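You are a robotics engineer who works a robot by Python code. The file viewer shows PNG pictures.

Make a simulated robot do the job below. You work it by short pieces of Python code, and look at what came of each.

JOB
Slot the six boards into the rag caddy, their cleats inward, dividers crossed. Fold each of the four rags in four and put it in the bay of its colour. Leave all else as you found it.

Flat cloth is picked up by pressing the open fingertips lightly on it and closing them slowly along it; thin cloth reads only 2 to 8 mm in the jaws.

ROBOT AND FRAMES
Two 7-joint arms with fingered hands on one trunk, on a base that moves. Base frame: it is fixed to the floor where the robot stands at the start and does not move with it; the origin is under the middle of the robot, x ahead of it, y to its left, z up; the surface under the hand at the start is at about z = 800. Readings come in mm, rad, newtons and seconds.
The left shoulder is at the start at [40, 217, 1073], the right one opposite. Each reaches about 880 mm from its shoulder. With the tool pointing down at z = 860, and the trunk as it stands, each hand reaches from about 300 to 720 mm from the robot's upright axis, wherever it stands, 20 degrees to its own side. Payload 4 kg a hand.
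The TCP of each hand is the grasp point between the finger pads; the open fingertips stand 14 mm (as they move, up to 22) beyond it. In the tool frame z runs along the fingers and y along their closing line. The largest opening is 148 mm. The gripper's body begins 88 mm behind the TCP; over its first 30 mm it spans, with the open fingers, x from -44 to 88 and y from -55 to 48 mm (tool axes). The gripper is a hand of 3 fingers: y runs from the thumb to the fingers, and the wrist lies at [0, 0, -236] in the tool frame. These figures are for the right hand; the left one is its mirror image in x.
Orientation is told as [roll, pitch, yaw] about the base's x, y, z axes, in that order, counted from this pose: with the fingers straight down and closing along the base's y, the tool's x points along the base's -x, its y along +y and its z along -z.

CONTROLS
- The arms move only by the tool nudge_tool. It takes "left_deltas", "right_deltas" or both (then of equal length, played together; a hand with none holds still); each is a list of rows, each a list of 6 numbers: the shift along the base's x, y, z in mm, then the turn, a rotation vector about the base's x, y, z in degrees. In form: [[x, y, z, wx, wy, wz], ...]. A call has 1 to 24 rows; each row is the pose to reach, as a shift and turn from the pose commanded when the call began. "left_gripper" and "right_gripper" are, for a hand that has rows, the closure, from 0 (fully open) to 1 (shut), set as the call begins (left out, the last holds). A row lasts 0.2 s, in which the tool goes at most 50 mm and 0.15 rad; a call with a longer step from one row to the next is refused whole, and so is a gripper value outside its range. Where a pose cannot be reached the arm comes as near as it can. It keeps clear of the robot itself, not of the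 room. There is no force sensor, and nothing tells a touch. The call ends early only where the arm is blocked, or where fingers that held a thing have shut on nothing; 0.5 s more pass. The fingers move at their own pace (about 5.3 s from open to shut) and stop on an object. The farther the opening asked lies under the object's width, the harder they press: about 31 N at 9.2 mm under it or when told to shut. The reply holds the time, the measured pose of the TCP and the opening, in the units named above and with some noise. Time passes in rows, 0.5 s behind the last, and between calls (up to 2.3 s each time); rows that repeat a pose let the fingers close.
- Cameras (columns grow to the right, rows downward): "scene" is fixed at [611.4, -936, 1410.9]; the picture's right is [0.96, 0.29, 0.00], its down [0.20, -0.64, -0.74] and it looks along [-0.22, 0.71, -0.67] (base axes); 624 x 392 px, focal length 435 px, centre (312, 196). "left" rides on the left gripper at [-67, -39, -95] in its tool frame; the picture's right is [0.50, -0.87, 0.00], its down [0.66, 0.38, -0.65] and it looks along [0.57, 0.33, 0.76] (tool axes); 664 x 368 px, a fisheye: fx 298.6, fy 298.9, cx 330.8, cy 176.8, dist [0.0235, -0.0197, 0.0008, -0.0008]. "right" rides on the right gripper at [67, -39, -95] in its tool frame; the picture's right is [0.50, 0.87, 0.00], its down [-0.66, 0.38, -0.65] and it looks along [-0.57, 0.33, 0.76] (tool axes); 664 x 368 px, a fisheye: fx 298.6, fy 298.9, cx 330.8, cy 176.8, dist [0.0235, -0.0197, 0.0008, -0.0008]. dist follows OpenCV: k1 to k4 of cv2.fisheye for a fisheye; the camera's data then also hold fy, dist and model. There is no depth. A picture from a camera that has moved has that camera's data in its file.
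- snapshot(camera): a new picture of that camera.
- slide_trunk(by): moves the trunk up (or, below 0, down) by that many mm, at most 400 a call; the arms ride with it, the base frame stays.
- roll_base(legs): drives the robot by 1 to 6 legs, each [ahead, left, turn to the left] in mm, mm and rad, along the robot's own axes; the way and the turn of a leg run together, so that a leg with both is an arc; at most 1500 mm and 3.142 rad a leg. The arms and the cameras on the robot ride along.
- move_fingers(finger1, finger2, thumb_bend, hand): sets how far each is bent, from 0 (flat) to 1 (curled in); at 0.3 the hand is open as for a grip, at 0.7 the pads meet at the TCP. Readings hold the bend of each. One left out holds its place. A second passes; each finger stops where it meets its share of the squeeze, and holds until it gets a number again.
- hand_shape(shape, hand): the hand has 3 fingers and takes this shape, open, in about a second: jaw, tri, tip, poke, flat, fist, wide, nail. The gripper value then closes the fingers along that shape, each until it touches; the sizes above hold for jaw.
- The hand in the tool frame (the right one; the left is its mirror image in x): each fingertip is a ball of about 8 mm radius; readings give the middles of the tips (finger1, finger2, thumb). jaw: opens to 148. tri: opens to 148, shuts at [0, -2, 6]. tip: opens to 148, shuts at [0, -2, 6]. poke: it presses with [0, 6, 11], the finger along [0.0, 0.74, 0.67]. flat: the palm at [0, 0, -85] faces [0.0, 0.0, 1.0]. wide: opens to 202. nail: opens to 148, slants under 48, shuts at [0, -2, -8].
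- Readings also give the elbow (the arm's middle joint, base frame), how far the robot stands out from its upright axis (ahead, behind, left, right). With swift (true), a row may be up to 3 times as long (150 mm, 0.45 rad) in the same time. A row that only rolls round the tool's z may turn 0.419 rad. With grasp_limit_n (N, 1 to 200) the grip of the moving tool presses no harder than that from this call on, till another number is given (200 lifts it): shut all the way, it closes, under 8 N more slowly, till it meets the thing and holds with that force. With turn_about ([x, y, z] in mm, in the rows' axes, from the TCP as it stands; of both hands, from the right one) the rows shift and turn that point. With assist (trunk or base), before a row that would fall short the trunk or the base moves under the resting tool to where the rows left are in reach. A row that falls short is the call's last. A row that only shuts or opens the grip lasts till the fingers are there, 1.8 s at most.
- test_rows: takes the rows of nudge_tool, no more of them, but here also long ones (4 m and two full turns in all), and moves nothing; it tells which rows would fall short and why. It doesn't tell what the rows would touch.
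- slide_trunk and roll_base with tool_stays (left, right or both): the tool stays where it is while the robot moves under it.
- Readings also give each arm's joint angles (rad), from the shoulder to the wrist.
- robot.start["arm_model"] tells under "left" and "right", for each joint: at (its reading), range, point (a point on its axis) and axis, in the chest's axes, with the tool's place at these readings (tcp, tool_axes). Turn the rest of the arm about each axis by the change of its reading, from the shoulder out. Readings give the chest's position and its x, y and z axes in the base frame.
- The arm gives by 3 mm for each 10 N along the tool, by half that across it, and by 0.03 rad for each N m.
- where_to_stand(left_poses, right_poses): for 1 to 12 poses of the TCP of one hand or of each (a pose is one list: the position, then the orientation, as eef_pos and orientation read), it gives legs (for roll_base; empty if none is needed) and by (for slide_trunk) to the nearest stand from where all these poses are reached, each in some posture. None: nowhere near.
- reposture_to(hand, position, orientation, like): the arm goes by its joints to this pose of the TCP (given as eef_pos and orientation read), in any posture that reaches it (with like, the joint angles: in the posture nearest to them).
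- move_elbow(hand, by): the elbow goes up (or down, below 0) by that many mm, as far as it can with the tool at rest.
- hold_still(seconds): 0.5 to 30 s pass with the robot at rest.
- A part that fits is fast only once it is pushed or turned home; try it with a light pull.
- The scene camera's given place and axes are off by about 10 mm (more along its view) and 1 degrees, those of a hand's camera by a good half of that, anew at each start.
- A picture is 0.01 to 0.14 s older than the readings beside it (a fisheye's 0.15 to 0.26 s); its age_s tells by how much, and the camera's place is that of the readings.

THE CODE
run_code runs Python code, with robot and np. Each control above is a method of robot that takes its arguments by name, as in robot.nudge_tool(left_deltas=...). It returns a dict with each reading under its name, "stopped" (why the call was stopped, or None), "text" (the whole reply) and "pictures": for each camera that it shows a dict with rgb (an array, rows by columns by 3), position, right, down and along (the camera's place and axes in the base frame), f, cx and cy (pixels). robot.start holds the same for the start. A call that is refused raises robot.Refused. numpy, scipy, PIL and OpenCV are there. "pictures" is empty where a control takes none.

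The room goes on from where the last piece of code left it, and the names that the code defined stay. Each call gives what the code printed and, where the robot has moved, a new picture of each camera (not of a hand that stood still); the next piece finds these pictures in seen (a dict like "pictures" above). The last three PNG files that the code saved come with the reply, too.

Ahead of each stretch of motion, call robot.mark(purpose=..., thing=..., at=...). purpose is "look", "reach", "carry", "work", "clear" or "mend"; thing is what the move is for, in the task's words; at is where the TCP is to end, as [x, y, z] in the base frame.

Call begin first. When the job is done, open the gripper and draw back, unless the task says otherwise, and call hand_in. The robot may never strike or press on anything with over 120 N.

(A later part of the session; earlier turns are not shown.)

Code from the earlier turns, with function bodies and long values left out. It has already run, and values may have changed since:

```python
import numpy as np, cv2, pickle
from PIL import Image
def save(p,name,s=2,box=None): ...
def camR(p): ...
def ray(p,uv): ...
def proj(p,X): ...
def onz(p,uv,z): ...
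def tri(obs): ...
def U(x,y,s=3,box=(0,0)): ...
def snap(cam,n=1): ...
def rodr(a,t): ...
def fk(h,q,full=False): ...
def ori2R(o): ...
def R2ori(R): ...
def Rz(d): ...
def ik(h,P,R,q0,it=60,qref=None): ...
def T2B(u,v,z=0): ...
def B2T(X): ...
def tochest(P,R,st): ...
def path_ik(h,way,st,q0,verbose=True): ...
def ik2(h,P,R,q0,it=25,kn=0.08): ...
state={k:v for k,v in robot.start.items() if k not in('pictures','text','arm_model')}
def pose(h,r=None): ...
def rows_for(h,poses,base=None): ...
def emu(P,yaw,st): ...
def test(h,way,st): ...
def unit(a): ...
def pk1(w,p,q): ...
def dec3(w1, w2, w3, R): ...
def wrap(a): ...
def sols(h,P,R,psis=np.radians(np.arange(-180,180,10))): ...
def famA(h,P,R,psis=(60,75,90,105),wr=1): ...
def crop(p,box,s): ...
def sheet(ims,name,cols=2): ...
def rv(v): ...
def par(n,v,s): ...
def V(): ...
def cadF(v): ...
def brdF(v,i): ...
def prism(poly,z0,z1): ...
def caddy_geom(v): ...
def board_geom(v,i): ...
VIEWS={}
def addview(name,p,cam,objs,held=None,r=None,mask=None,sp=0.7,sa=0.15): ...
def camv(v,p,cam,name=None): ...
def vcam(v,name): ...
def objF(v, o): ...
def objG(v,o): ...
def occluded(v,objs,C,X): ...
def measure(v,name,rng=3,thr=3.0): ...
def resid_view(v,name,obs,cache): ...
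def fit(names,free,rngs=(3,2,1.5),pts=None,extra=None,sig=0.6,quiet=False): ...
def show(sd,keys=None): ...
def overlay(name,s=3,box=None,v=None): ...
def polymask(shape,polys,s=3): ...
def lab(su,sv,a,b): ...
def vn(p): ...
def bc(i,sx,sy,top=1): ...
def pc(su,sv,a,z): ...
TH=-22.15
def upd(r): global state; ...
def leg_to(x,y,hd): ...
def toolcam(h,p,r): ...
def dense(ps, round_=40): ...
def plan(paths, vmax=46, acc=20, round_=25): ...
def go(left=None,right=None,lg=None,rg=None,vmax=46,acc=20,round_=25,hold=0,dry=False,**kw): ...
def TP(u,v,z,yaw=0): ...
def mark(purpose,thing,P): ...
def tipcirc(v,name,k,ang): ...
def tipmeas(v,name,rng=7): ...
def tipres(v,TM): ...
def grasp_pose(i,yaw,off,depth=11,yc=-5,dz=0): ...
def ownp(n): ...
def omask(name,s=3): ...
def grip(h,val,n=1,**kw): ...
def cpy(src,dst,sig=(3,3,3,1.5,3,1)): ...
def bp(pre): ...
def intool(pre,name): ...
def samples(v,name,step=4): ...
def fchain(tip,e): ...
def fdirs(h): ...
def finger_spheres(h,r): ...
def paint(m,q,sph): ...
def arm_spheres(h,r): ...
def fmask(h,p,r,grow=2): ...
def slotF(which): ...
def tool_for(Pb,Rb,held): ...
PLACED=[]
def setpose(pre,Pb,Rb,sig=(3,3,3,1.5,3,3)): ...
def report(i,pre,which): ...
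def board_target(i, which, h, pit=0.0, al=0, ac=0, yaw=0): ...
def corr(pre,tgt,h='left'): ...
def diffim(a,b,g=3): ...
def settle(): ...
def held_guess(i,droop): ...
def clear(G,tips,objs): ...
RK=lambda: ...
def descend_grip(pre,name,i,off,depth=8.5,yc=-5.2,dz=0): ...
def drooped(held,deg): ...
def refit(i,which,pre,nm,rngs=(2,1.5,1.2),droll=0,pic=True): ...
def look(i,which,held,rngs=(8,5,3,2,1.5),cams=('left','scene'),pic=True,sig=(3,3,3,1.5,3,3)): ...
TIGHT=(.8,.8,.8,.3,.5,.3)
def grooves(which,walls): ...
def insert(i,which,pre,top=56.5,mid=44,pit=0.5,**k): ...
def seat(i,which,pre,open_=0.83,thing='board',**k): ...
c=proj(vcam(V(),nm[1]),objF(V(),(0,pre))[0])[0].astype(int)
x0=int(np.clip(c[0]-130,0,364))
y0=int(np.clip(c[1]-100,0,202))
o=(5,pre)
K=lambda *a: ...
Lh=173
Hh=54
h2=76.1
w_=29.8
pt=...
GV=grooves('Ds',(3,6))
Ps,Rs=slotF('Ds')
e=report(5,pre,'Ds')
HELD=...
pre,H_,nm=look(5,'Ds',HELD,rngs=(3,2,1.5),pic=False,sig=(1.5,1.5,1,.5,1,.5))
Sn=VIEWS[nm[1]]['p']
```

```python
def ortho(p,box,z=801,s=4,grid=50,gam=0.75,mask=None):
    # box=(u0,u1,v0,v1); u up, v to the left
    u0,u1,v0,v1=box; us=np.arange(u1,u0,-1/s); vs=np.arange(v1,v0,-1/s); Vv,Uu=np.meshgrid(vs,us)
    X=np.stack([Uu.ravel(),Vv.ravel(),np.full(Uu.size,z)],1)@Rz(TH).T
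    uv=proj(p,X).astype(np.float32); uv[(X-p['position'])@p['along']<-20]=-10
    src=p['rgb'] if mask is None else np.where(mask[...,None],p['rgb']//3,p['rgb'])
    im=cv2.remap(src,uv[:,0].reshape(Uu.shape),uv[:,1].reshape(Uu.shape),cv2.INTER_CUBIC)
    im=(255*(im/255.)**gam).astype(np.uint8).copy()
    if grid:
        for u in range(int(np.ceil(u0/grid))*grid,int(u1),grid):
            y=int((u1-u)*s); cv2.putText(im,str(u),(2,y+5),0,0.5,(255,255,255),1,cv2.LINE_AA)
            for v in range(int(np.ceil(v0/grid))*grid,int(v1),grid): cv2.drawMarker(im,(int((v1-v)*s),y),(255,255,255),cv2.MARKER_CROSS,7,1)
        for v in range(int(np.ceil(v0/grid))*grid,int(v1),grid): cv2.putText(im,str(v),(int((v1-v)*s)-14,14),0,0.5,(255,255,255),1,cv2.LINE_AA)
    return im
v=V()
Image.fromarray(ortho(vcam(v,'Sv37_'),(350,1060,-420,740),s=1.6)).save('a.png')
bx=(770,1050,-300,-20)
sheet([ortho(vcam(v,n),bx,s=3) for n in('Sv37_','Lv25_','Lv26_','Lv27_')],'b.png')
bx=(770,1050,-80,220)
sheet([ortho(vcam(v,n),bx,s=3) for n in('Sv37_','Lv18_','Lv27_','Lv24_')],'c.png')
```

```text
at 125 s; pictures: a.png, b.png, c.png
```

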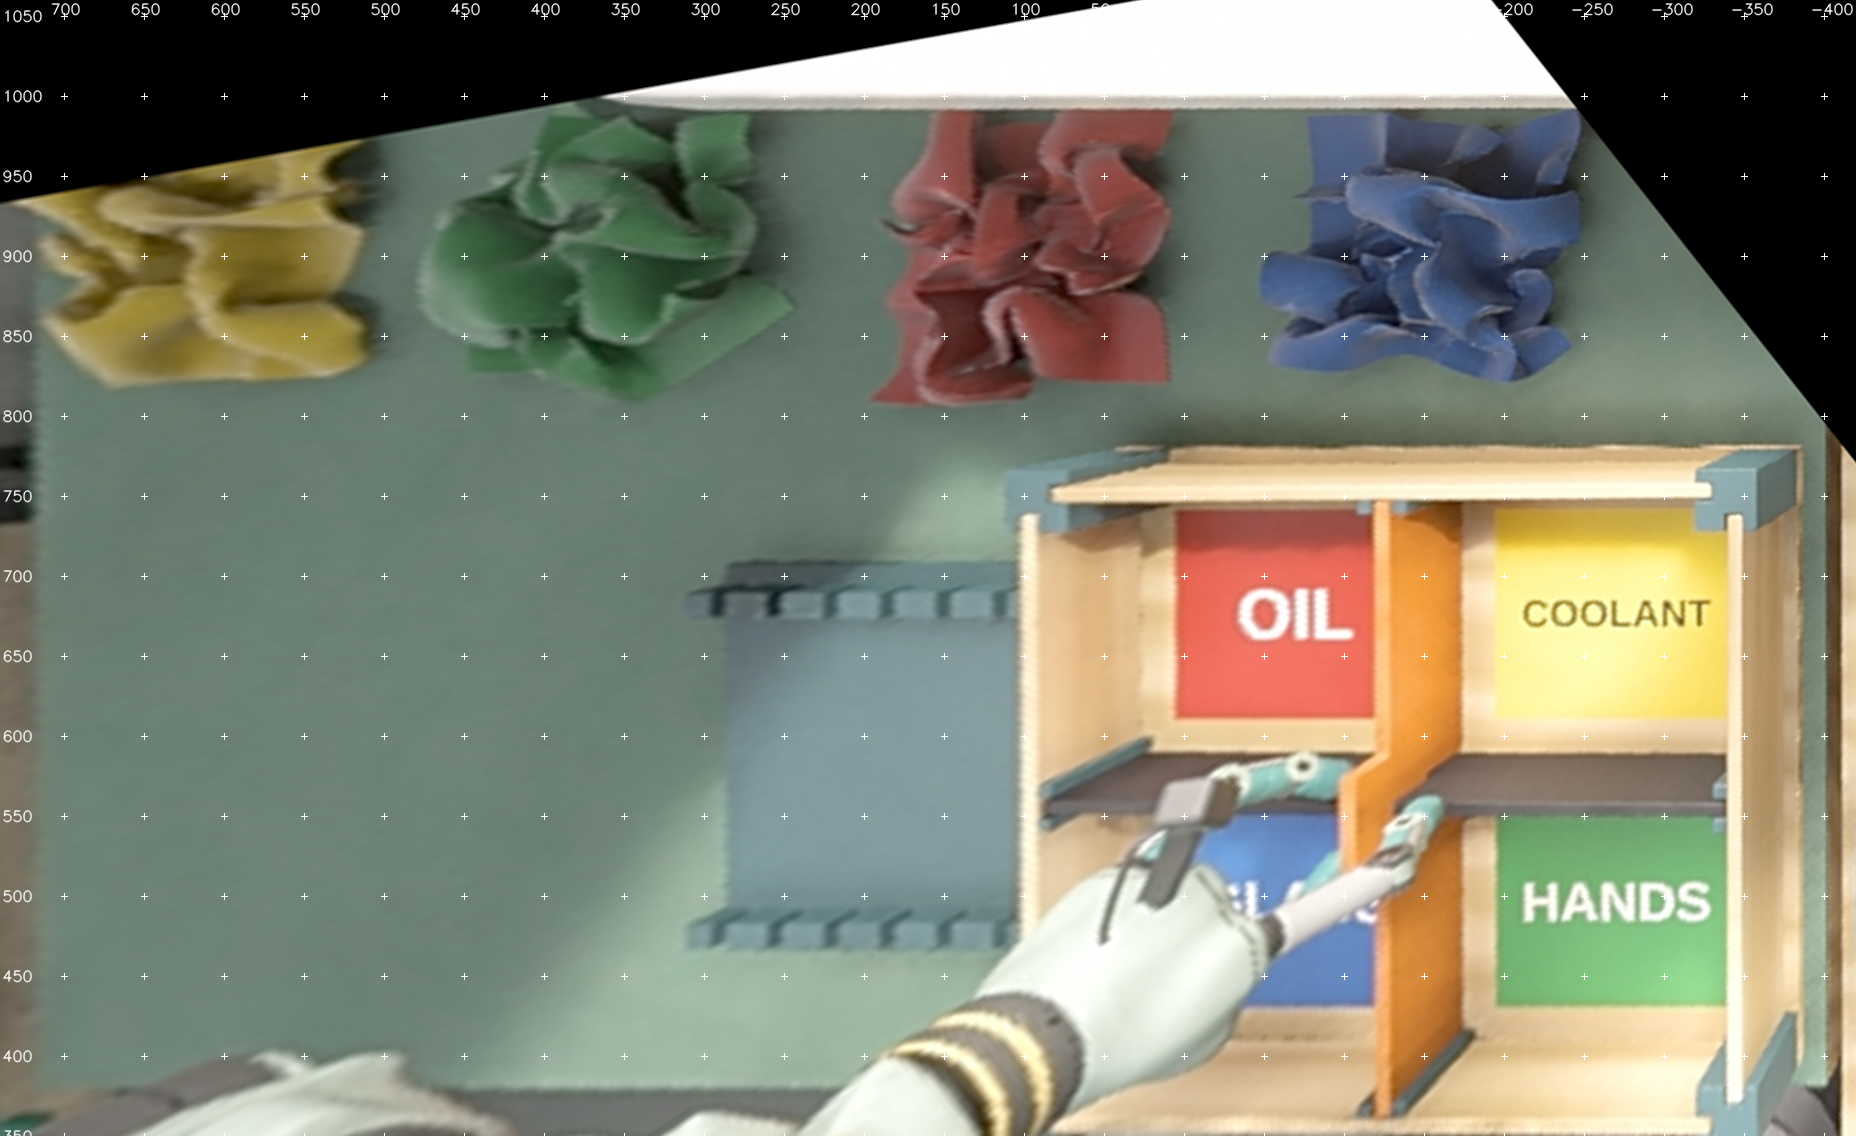

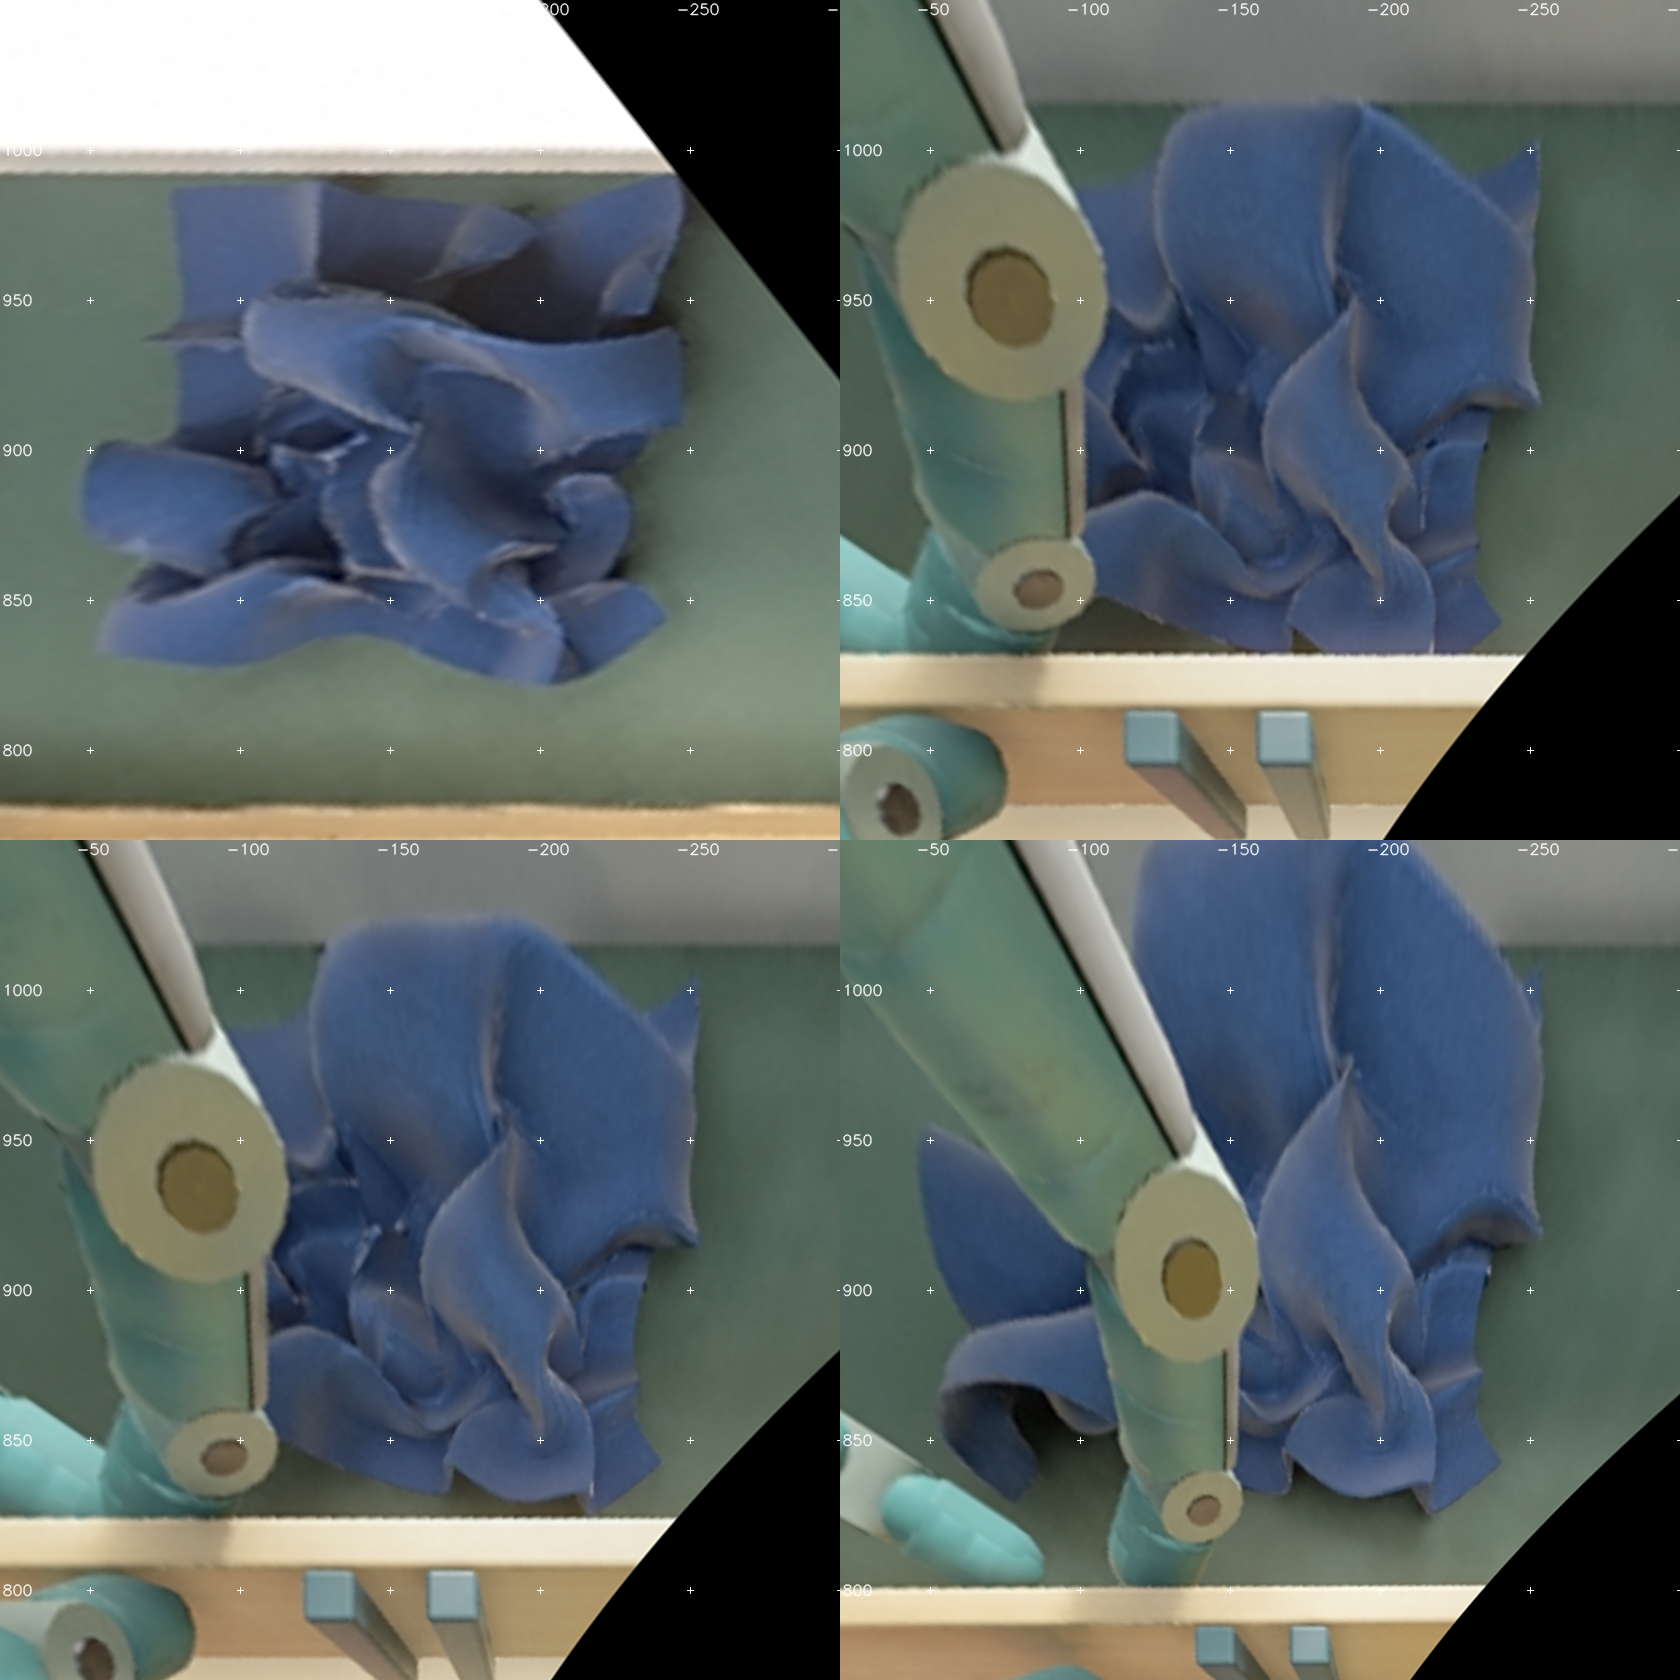

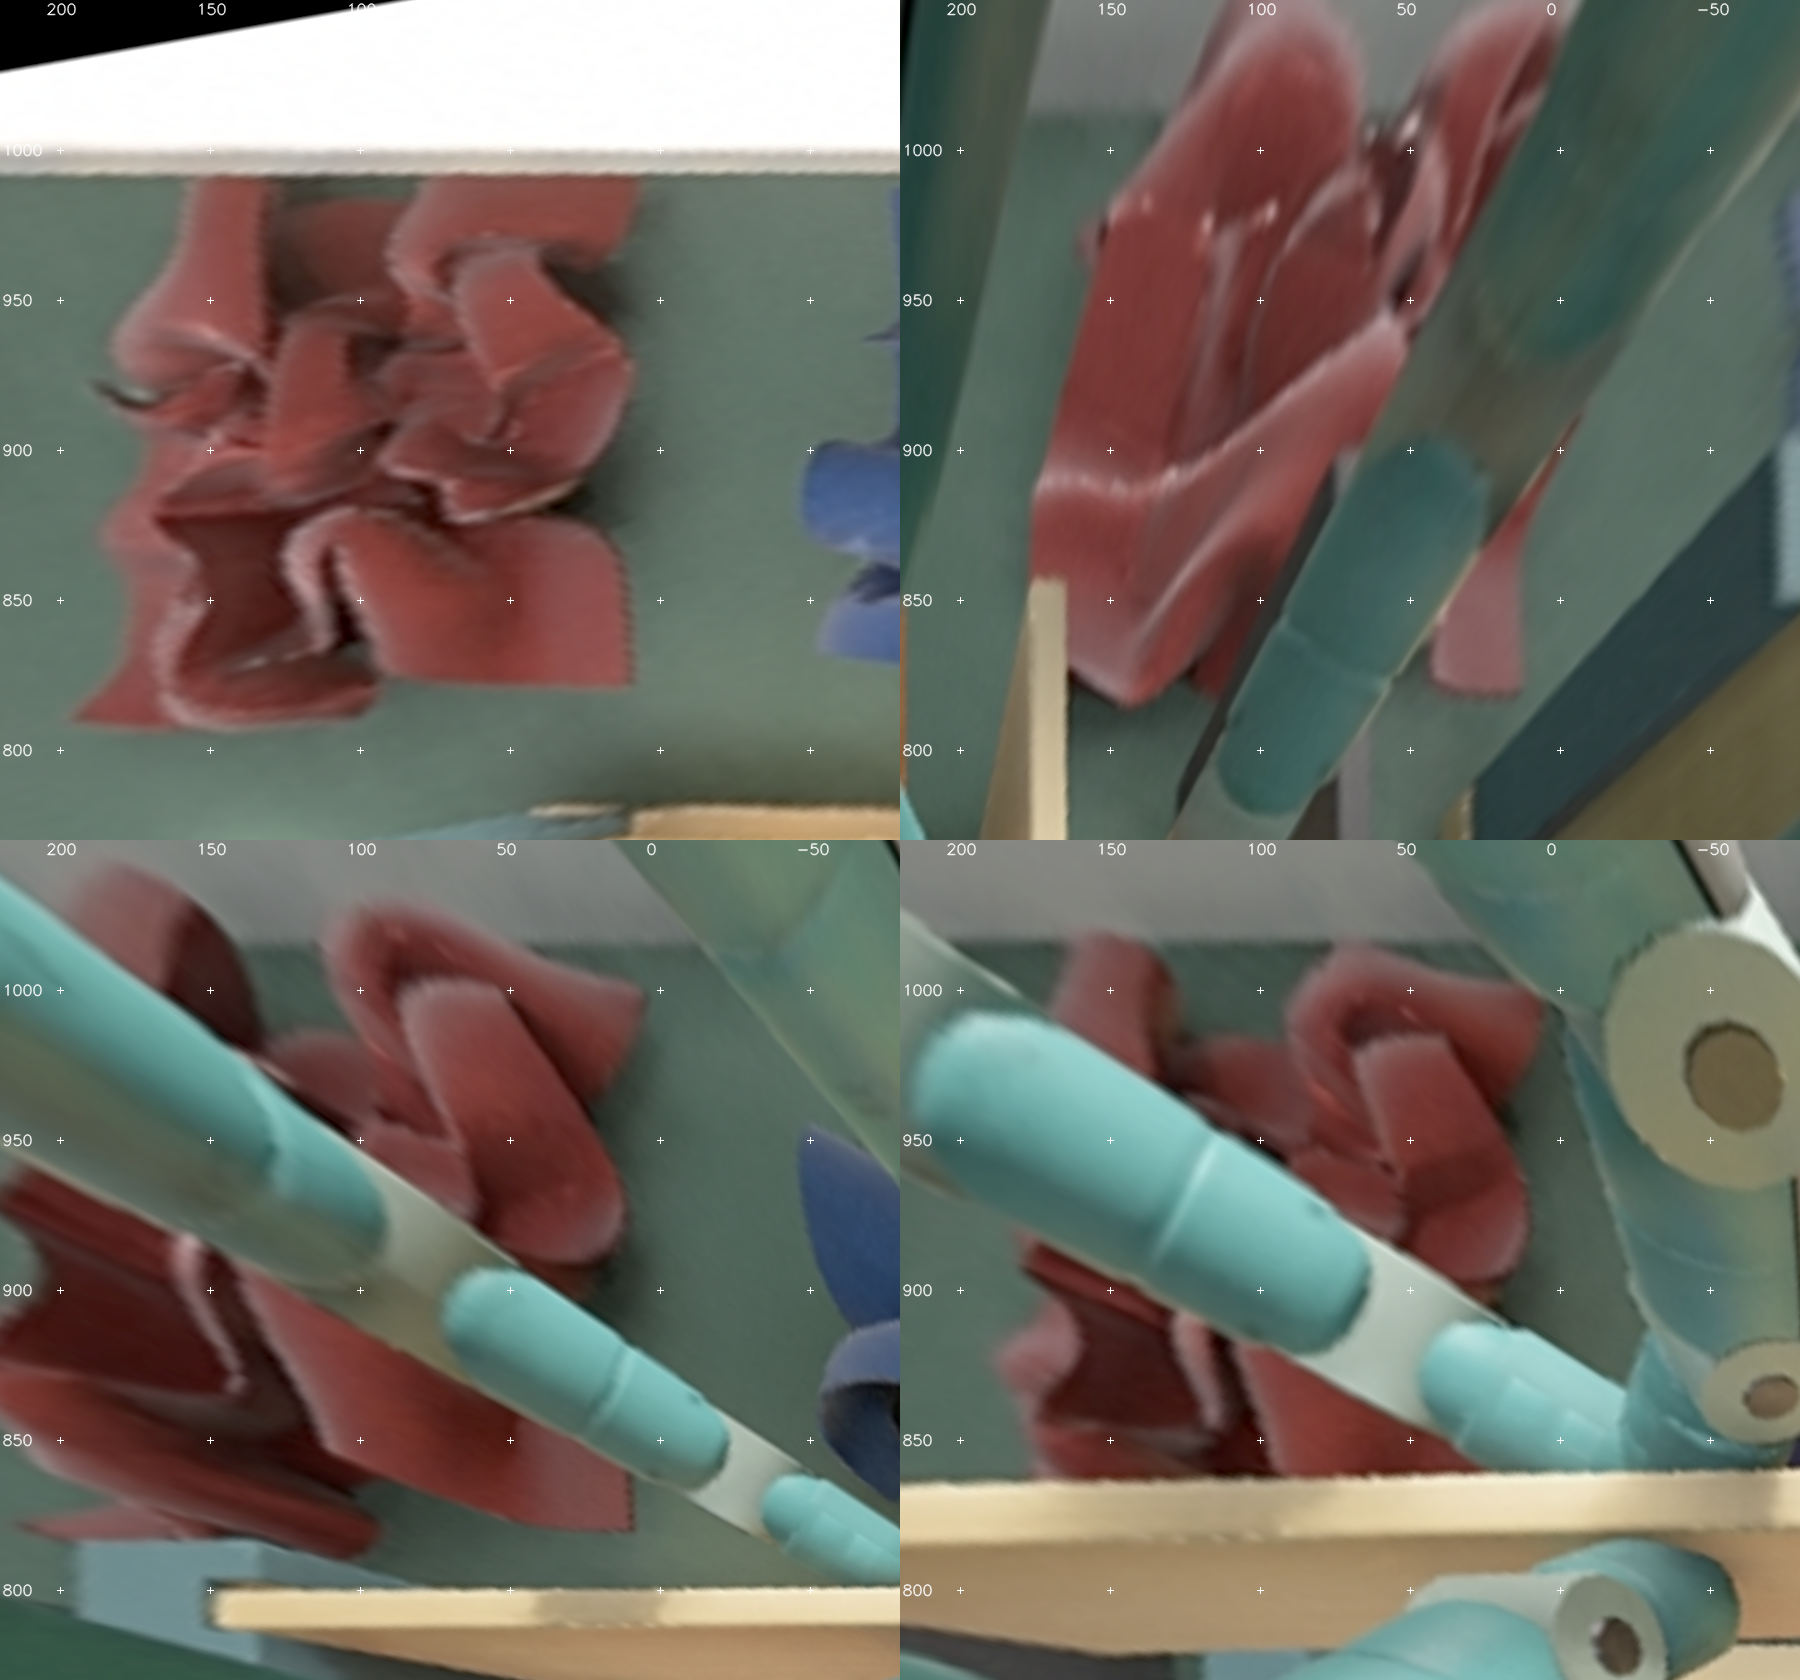

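```python
def wallview(p,u=1015,box=(-1000,800,700,1500),s=0.5):
    v0,v1,z0,z1=box; vs=np.arange(v1,v0,-1/s); zs=np.arange(z1,z0,-1/s); Vv,Z=np.meshgrid(vs,zs)
    X=np.stack([np.full(Vv.size,u),Vv.ravel(),Z.ravel()],1)@Rz(TH).T; uv=proj(p,X).astype(np.float32)
    im=cv2.remap(p['rgb'],uv[:,0].reshape(Vv.shape),uv[:,1].reshape(Vv.shape),cv2.INTER_LINEAR); im=(255*(im/255.)**.7).astype(np.uint8).copy()
    for z in range(800,z1,100): cv2.putText(im,str(z),(0,int((z1-z)*s)+4),0,.4,(255,255,0),1)
    for vv in range(-800,v1,200): cv2.putText(im,str(vv),(int((v1-vv)*s)-10,12),0,.4,(255,255,0),1)
    return im
sheet([wallview(vcam(v,n)) for n in('R0','R1','Lv24_','Lv27_','Lv18_','Lv12_')],'a.png')
```

```text
at 125 s; pictures: a.png
```

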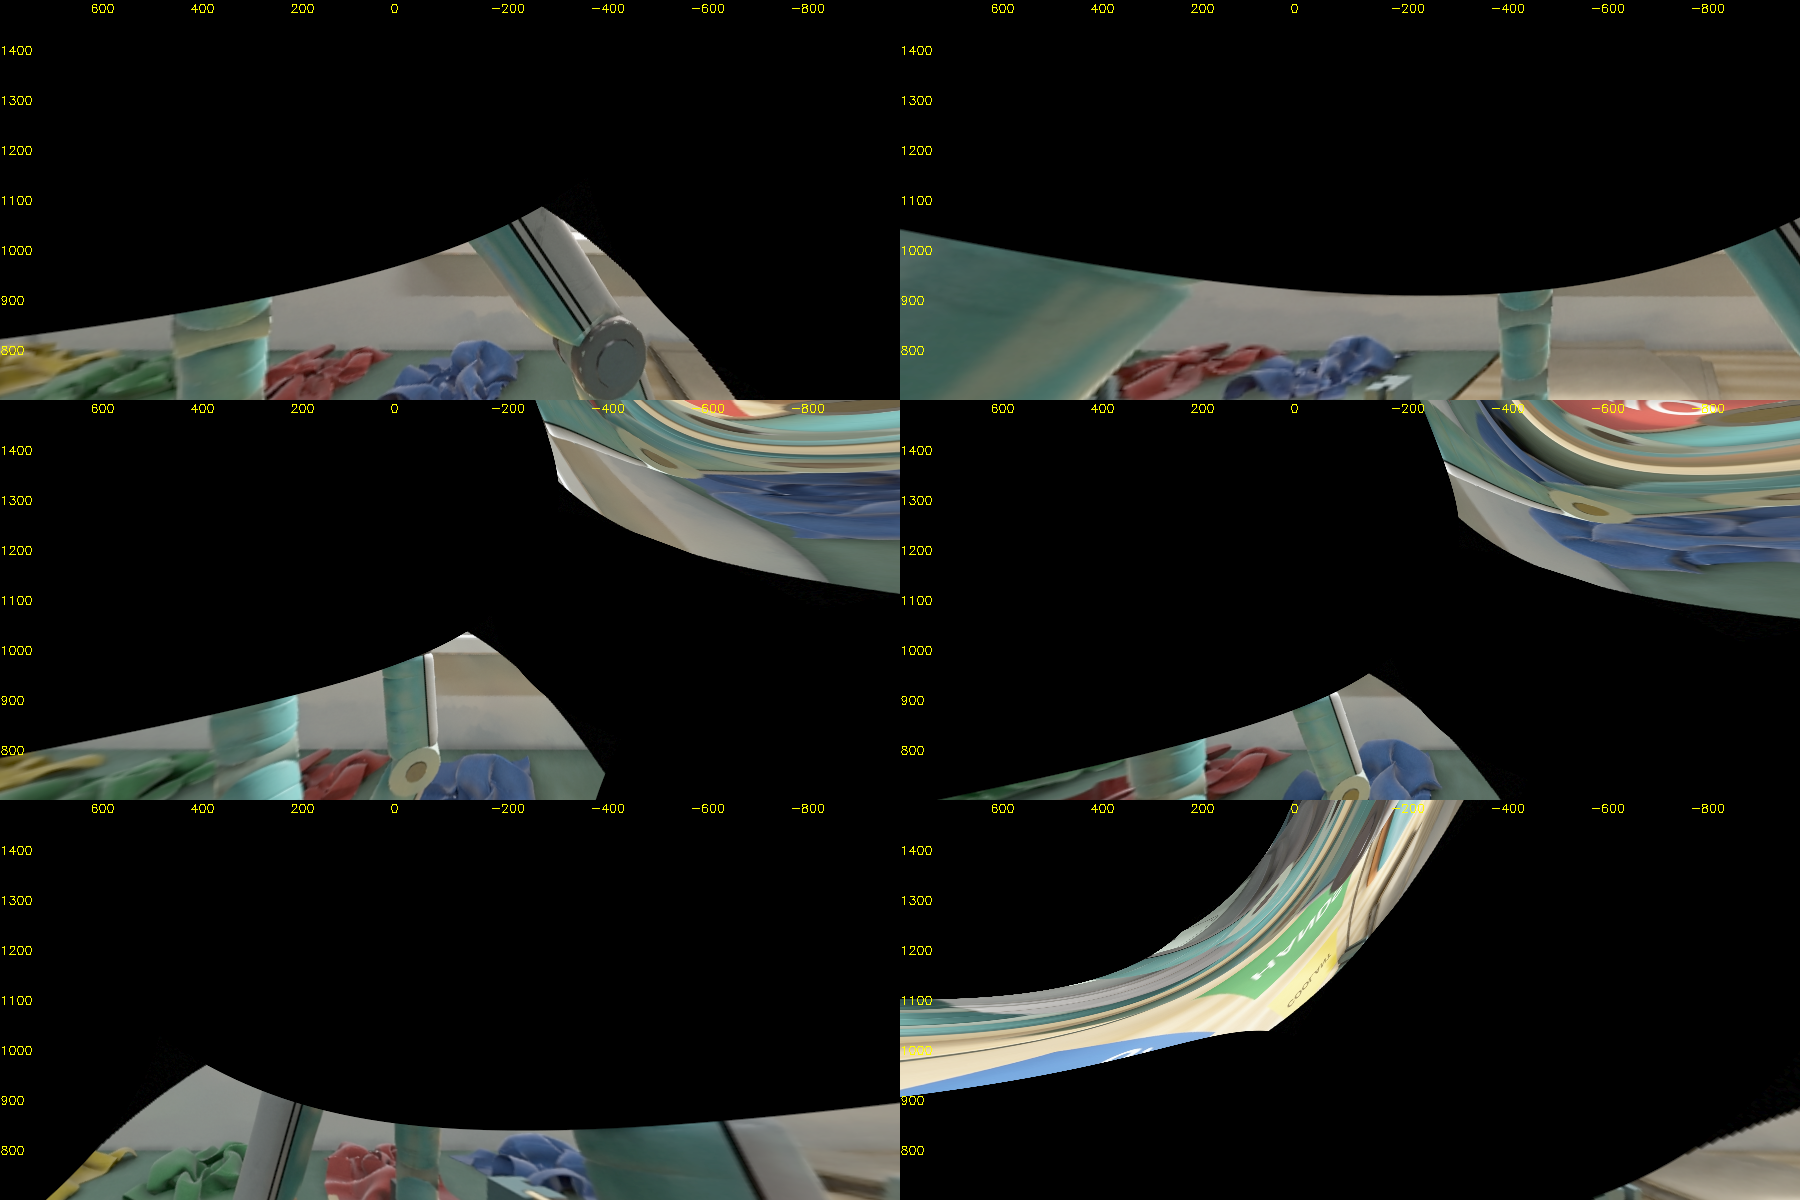

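```python
R2=snap('right',3); im=(255*(R2['rgb']/255.)**0.5).astype(np.uint8); save(im,'a.png',6,(400,0,664,200))
ims=[(255*(crop(VIEWS[n]['p'],b,4)/255.)**0.5).astype(np.uint8) for n,b in(('L0',(290,50,520,200)),('L1',(290,60,520,210)),('Lv17_',(0,0,230,150)),('R1',(430,0,660,150)))]
sheet(ims,'b.png')
print(state['robot x, y, heading'],state['stands out'],B2T(state['chest position']),B2T(R2['position']))
```

```text
[22.3, -188.7, -0.699] [580.0, 280.0, 470.0, 570.0] [  93.3 -167.9 1072.5] [ 239.2 -730.3 1094. ]
at 125 s; pictures: a.png, b.png
```

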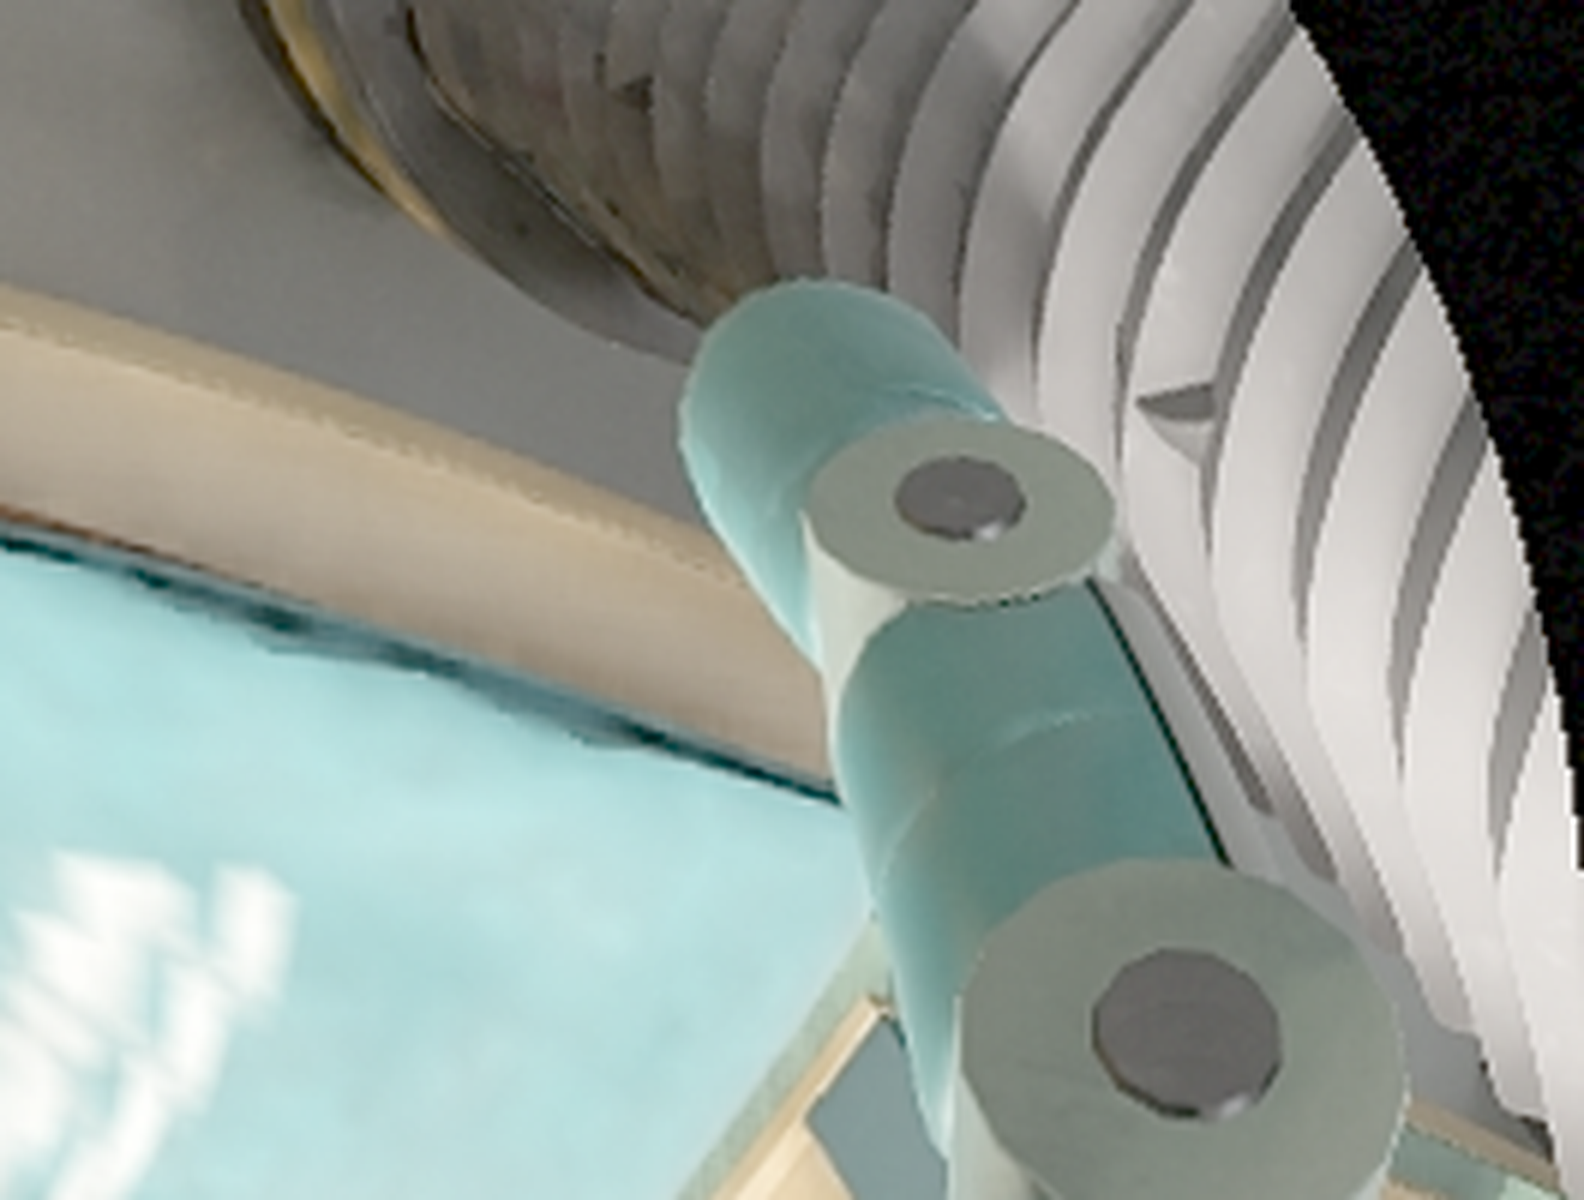

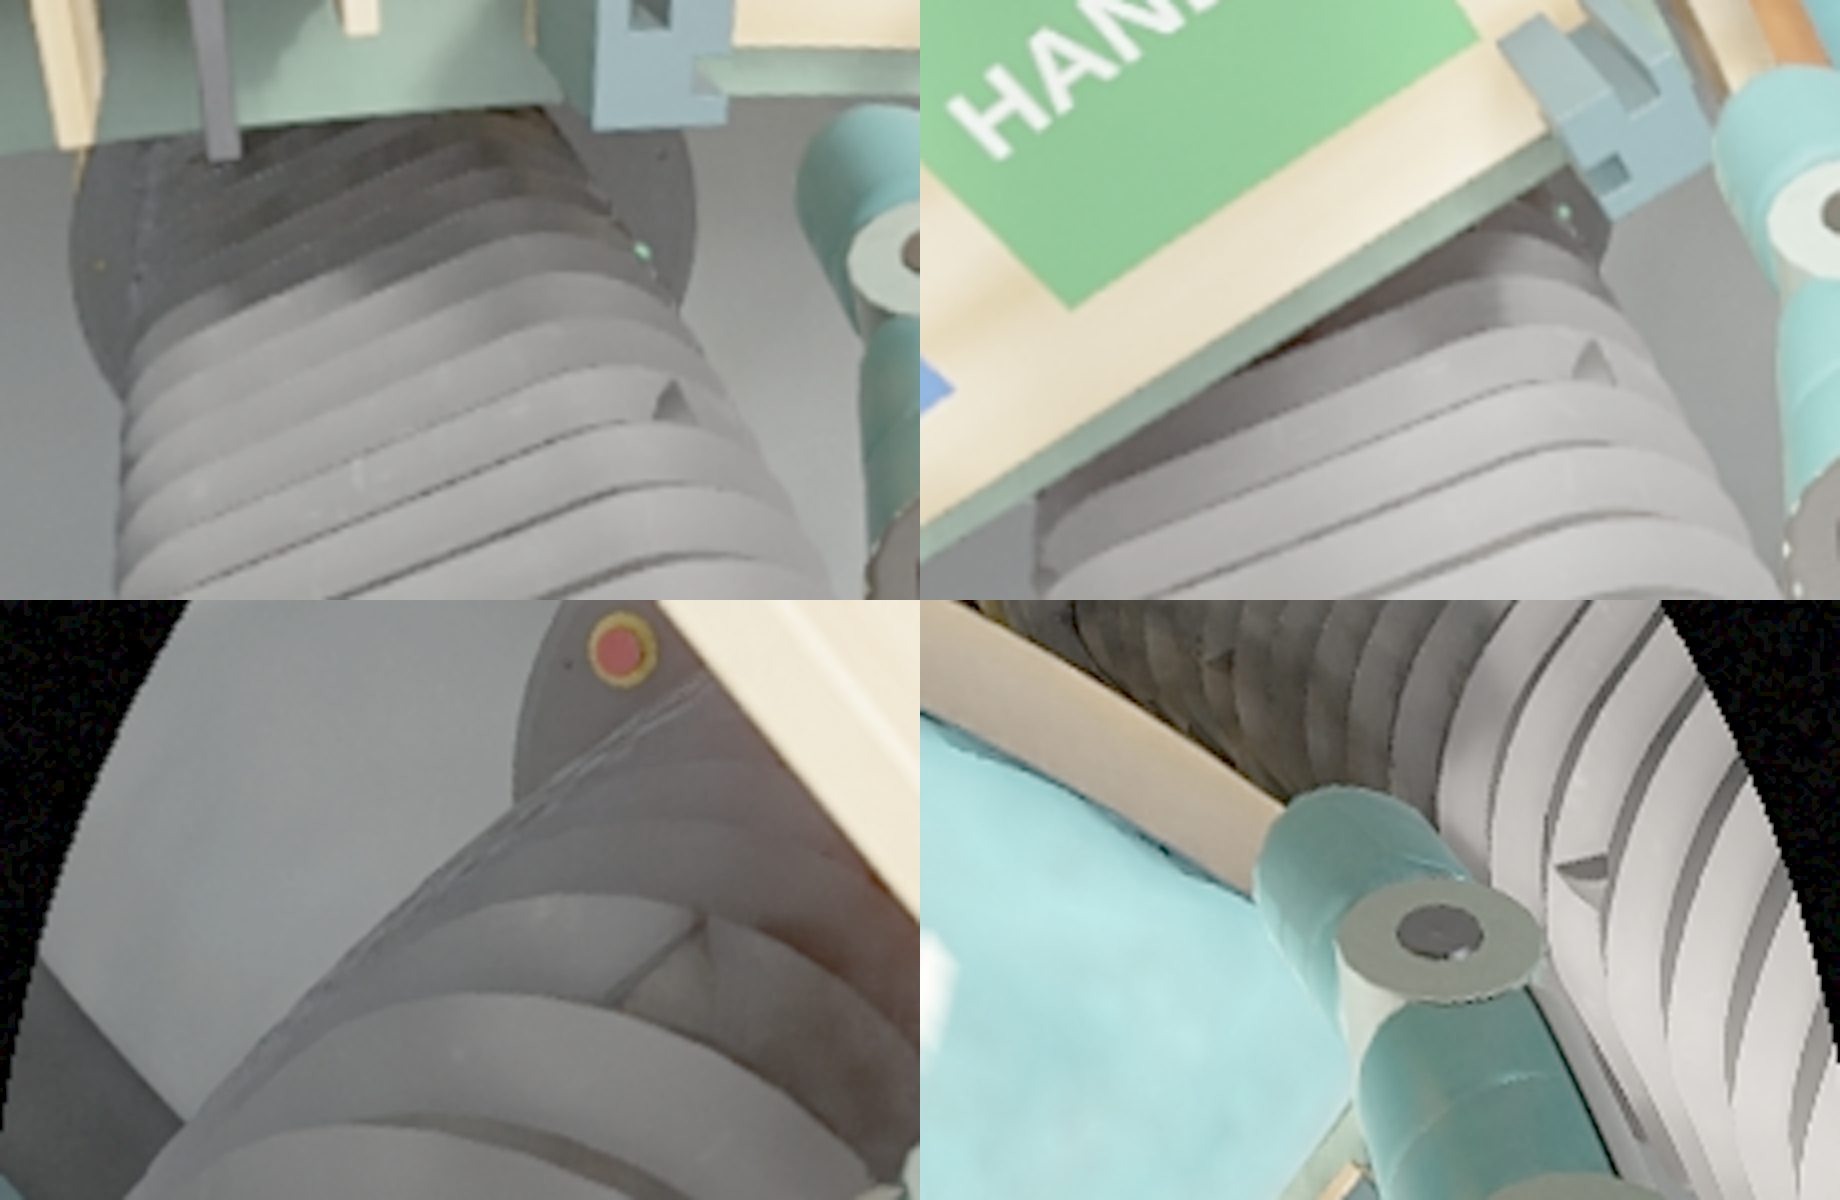

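```python
for k,val in state.items():
    if k not in ('text','pictures'): print(k, val)
ps=snap('scene',6)
save(ps,'scene_now.png',2)
```

```text
stopped None
time 124.3
left_eef_pos [481.0, -379.9, 877.1]
left_orientation [-0.005, -0.009, -0.293]
left_finger_gap 44.9
left_shape jaw
left_bend [0.6, 0.6, 0.56]
left_fingertips [[-23.4, 13.1, 6.0], [23.0, 14.5, 5.9], [0.2, -33.1, 5.9]]
left_joint angles [1.564, 0.611, -1.422, 1.864, -2.267, 2.105, -0.634]
left_elbow [552.0, -108.0, 1075.0]
right_eef_pos [23.2, -779.3, 998.7]
right_orientation [0.002, 0.002, -0.698]
right_finger_gap 147.8
right_shape jaw
right_bend [0.3, 0.3, 0.3]
right_fingertips [[71.0, 40.3, 6.3], [-70.7, 40.6, 6.1], [-0.5, -82.0, 5.3]]
right_joint angles [-0.171, 2.283, 0.04, 1.84, -1.342, 1.494, 1.375]
right_elbow [-211.0, -635.0, 1304.0]
trunk travel left (down, up) [-243.0, 263.0]
robot x, y, heading [22.3, -188.7, -0.699]
stands out [580.0, 280.0, 470.0, 570.0]
chest position [23.1, -190.7, 1072.5]
chest axes [[0.7661, -0.6427, -0.0034], [0.6427, 0.7661, 0.001], [0.0019, -0.0029, 1.0]]
left joints allow a turn about the tool's z of [2.443, -4.014]
at 125 s; pictures: scene_now.png
```

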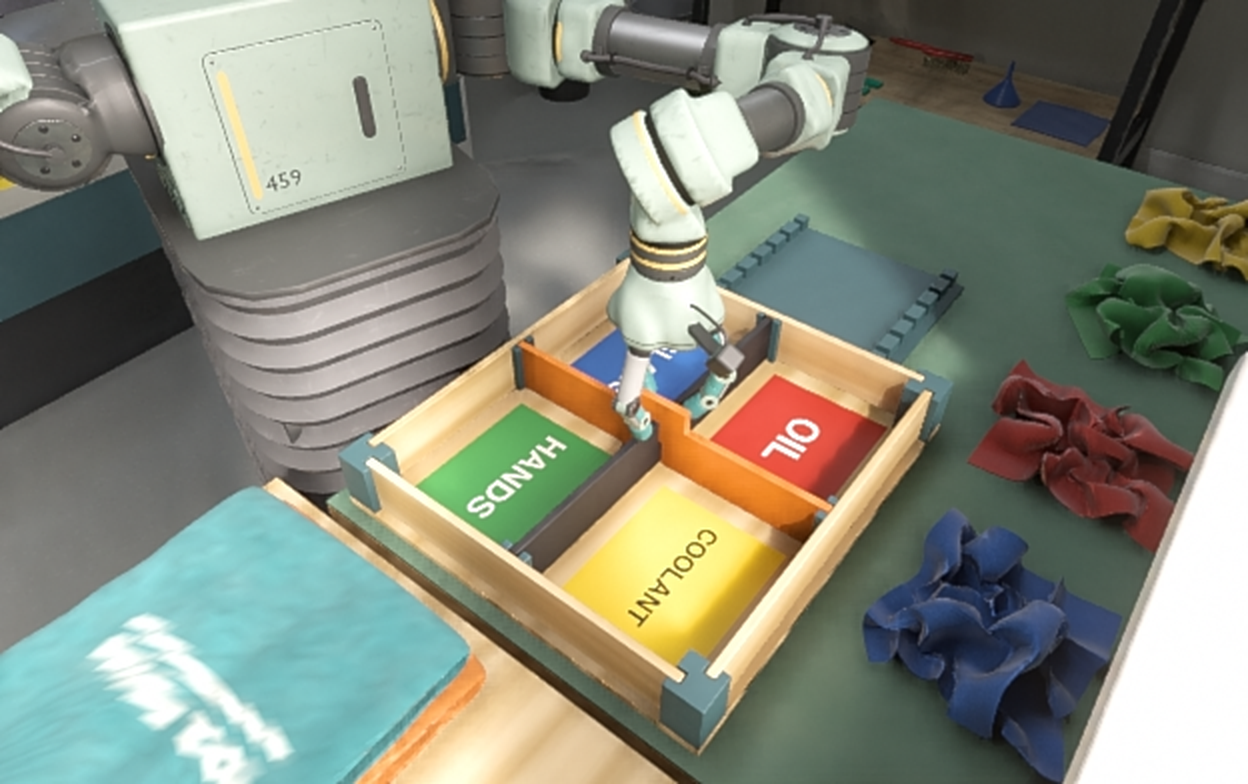

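```python
ps=snap('scene',24)
SC=camv(V(),ps,'scene')
im=crop(ps,(410,80,624,392),5)
im=(255*(im/255.)**0.7).astype(np.uint8)
Image.fromarray(im).save('rags_scene.png')
print(list(VIEWS.keys()))
for k,x in VIEWS.items():
    try:
        print(k, type(x), (x.keys() if isinstance(x,dict) else len(x)))
    except Exception as e: print(e)
    break
print(robot.start['text'][:3000])
```

```text
['S0', 'R0', 'L0', 'L1', 'R1', 'L2', 'L3', 'L4', 'Lv1_', 'Sv1_', 'Lv2_', 'Sv2_', 'Lv3_', 'Sv3_', 'Lv4_', 'Sv4_', 'Lv5_', 'Sv5_', 'Lv6_', 'Sv6_', 'Lv7_', 'Sv7_', 'Lv8_', 'Sv8_', 'Lv9_', 'Sv9_', 'Lv10_', 'Sv10_', 'Lv11_', 'Lv12_', 'Sv12_', 'Lv13_', 'Sv13_', 'Lv14_', 'Sv14_', 'Lv15_', 'Sv15_', 'Lv16_', 'Sv16_', 'Lv17_', 'Sv17_', 'Lv18_', 'Sr1', 'Lv19_', 'Sv19_', 'Lv20_', 'Sv20_', 'Lv21_', 'Sv21_', 'Lv22_', 'Sv22_', 'Lv23_', 'Lv24_', 'Sv24_', 'Lv25_', 'Sv25_', 'Lv26_', 'Sv26_', 'Lv27_', 'Sv27_', 'Lv28_', 'Lv29_', 'Sv29_', 'Lv30_', 'Sv30_', 'Lv31_', 'Sv31_', 'Lv32_', 'Sv32_', 'Lv33_', 'Lv34_', 'Sv34_', 'Lv35_', 'Sv35_', 'Lv36_', 'Sv36_', 'Lv37_', 'Sv37_']
S0 <class 'dict'> dict_keys(['p', 'cam', 'objs', 'mask', 'img', 'r'])
time: 0.0
left_eef_pos: [451.2, -37.3, 1027.6]
left_orientation: [0.002, 0.002, 0.0]
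left_finger_gap: 147.8
left_shape: jaw
left_bend: [0.3, 0.3, 0.3]
left_fingertips: [[-71.0, 41.1, 6.5], [71.3, 40.8, 6.6], [0.2, -82.1, 6.0]]
left_joint angles: [2.012, 0.122, -1.569, 1.497, -1.82, 2.033, -0.857]
left_elbow: [371.0, 231.0, 1230.0]
right_eef_pos: [382.4, -452.1, 998.9]
right_orientation: [0.002, 0.002, 0.0]
right_finger_gap: 147.8
right_shape: jaw
right_bend: [0.3, 0.3, 0.3]
right_fingertips: [[71.0, 40.3, 6.3], [-70.7, 40.6, 6.1], [-0.5, -82.0, 5.3]]
right_joint angles: [-0.169, 2.285, 0.04, 1.841, -1.344, 1.494, 1.379]
right_elbow: [110.0, -492.0, 1305.0]
trunk travel left (down, up): [-243.0, 263.0]
robot x, y, heading: [-0.9, -1.3, -0.001]
stands out: [550.0, 280.0, 290.0, 570.0]
chest position: [4.1, -2.1, 1072.5]
chest axes: [[1.0, 0.0, -0.0038], [0.0, 1.0, 0.0019], [0.0038, -0.0019, 1.0]]
at 125 s; pictures: rags_scene.png
```

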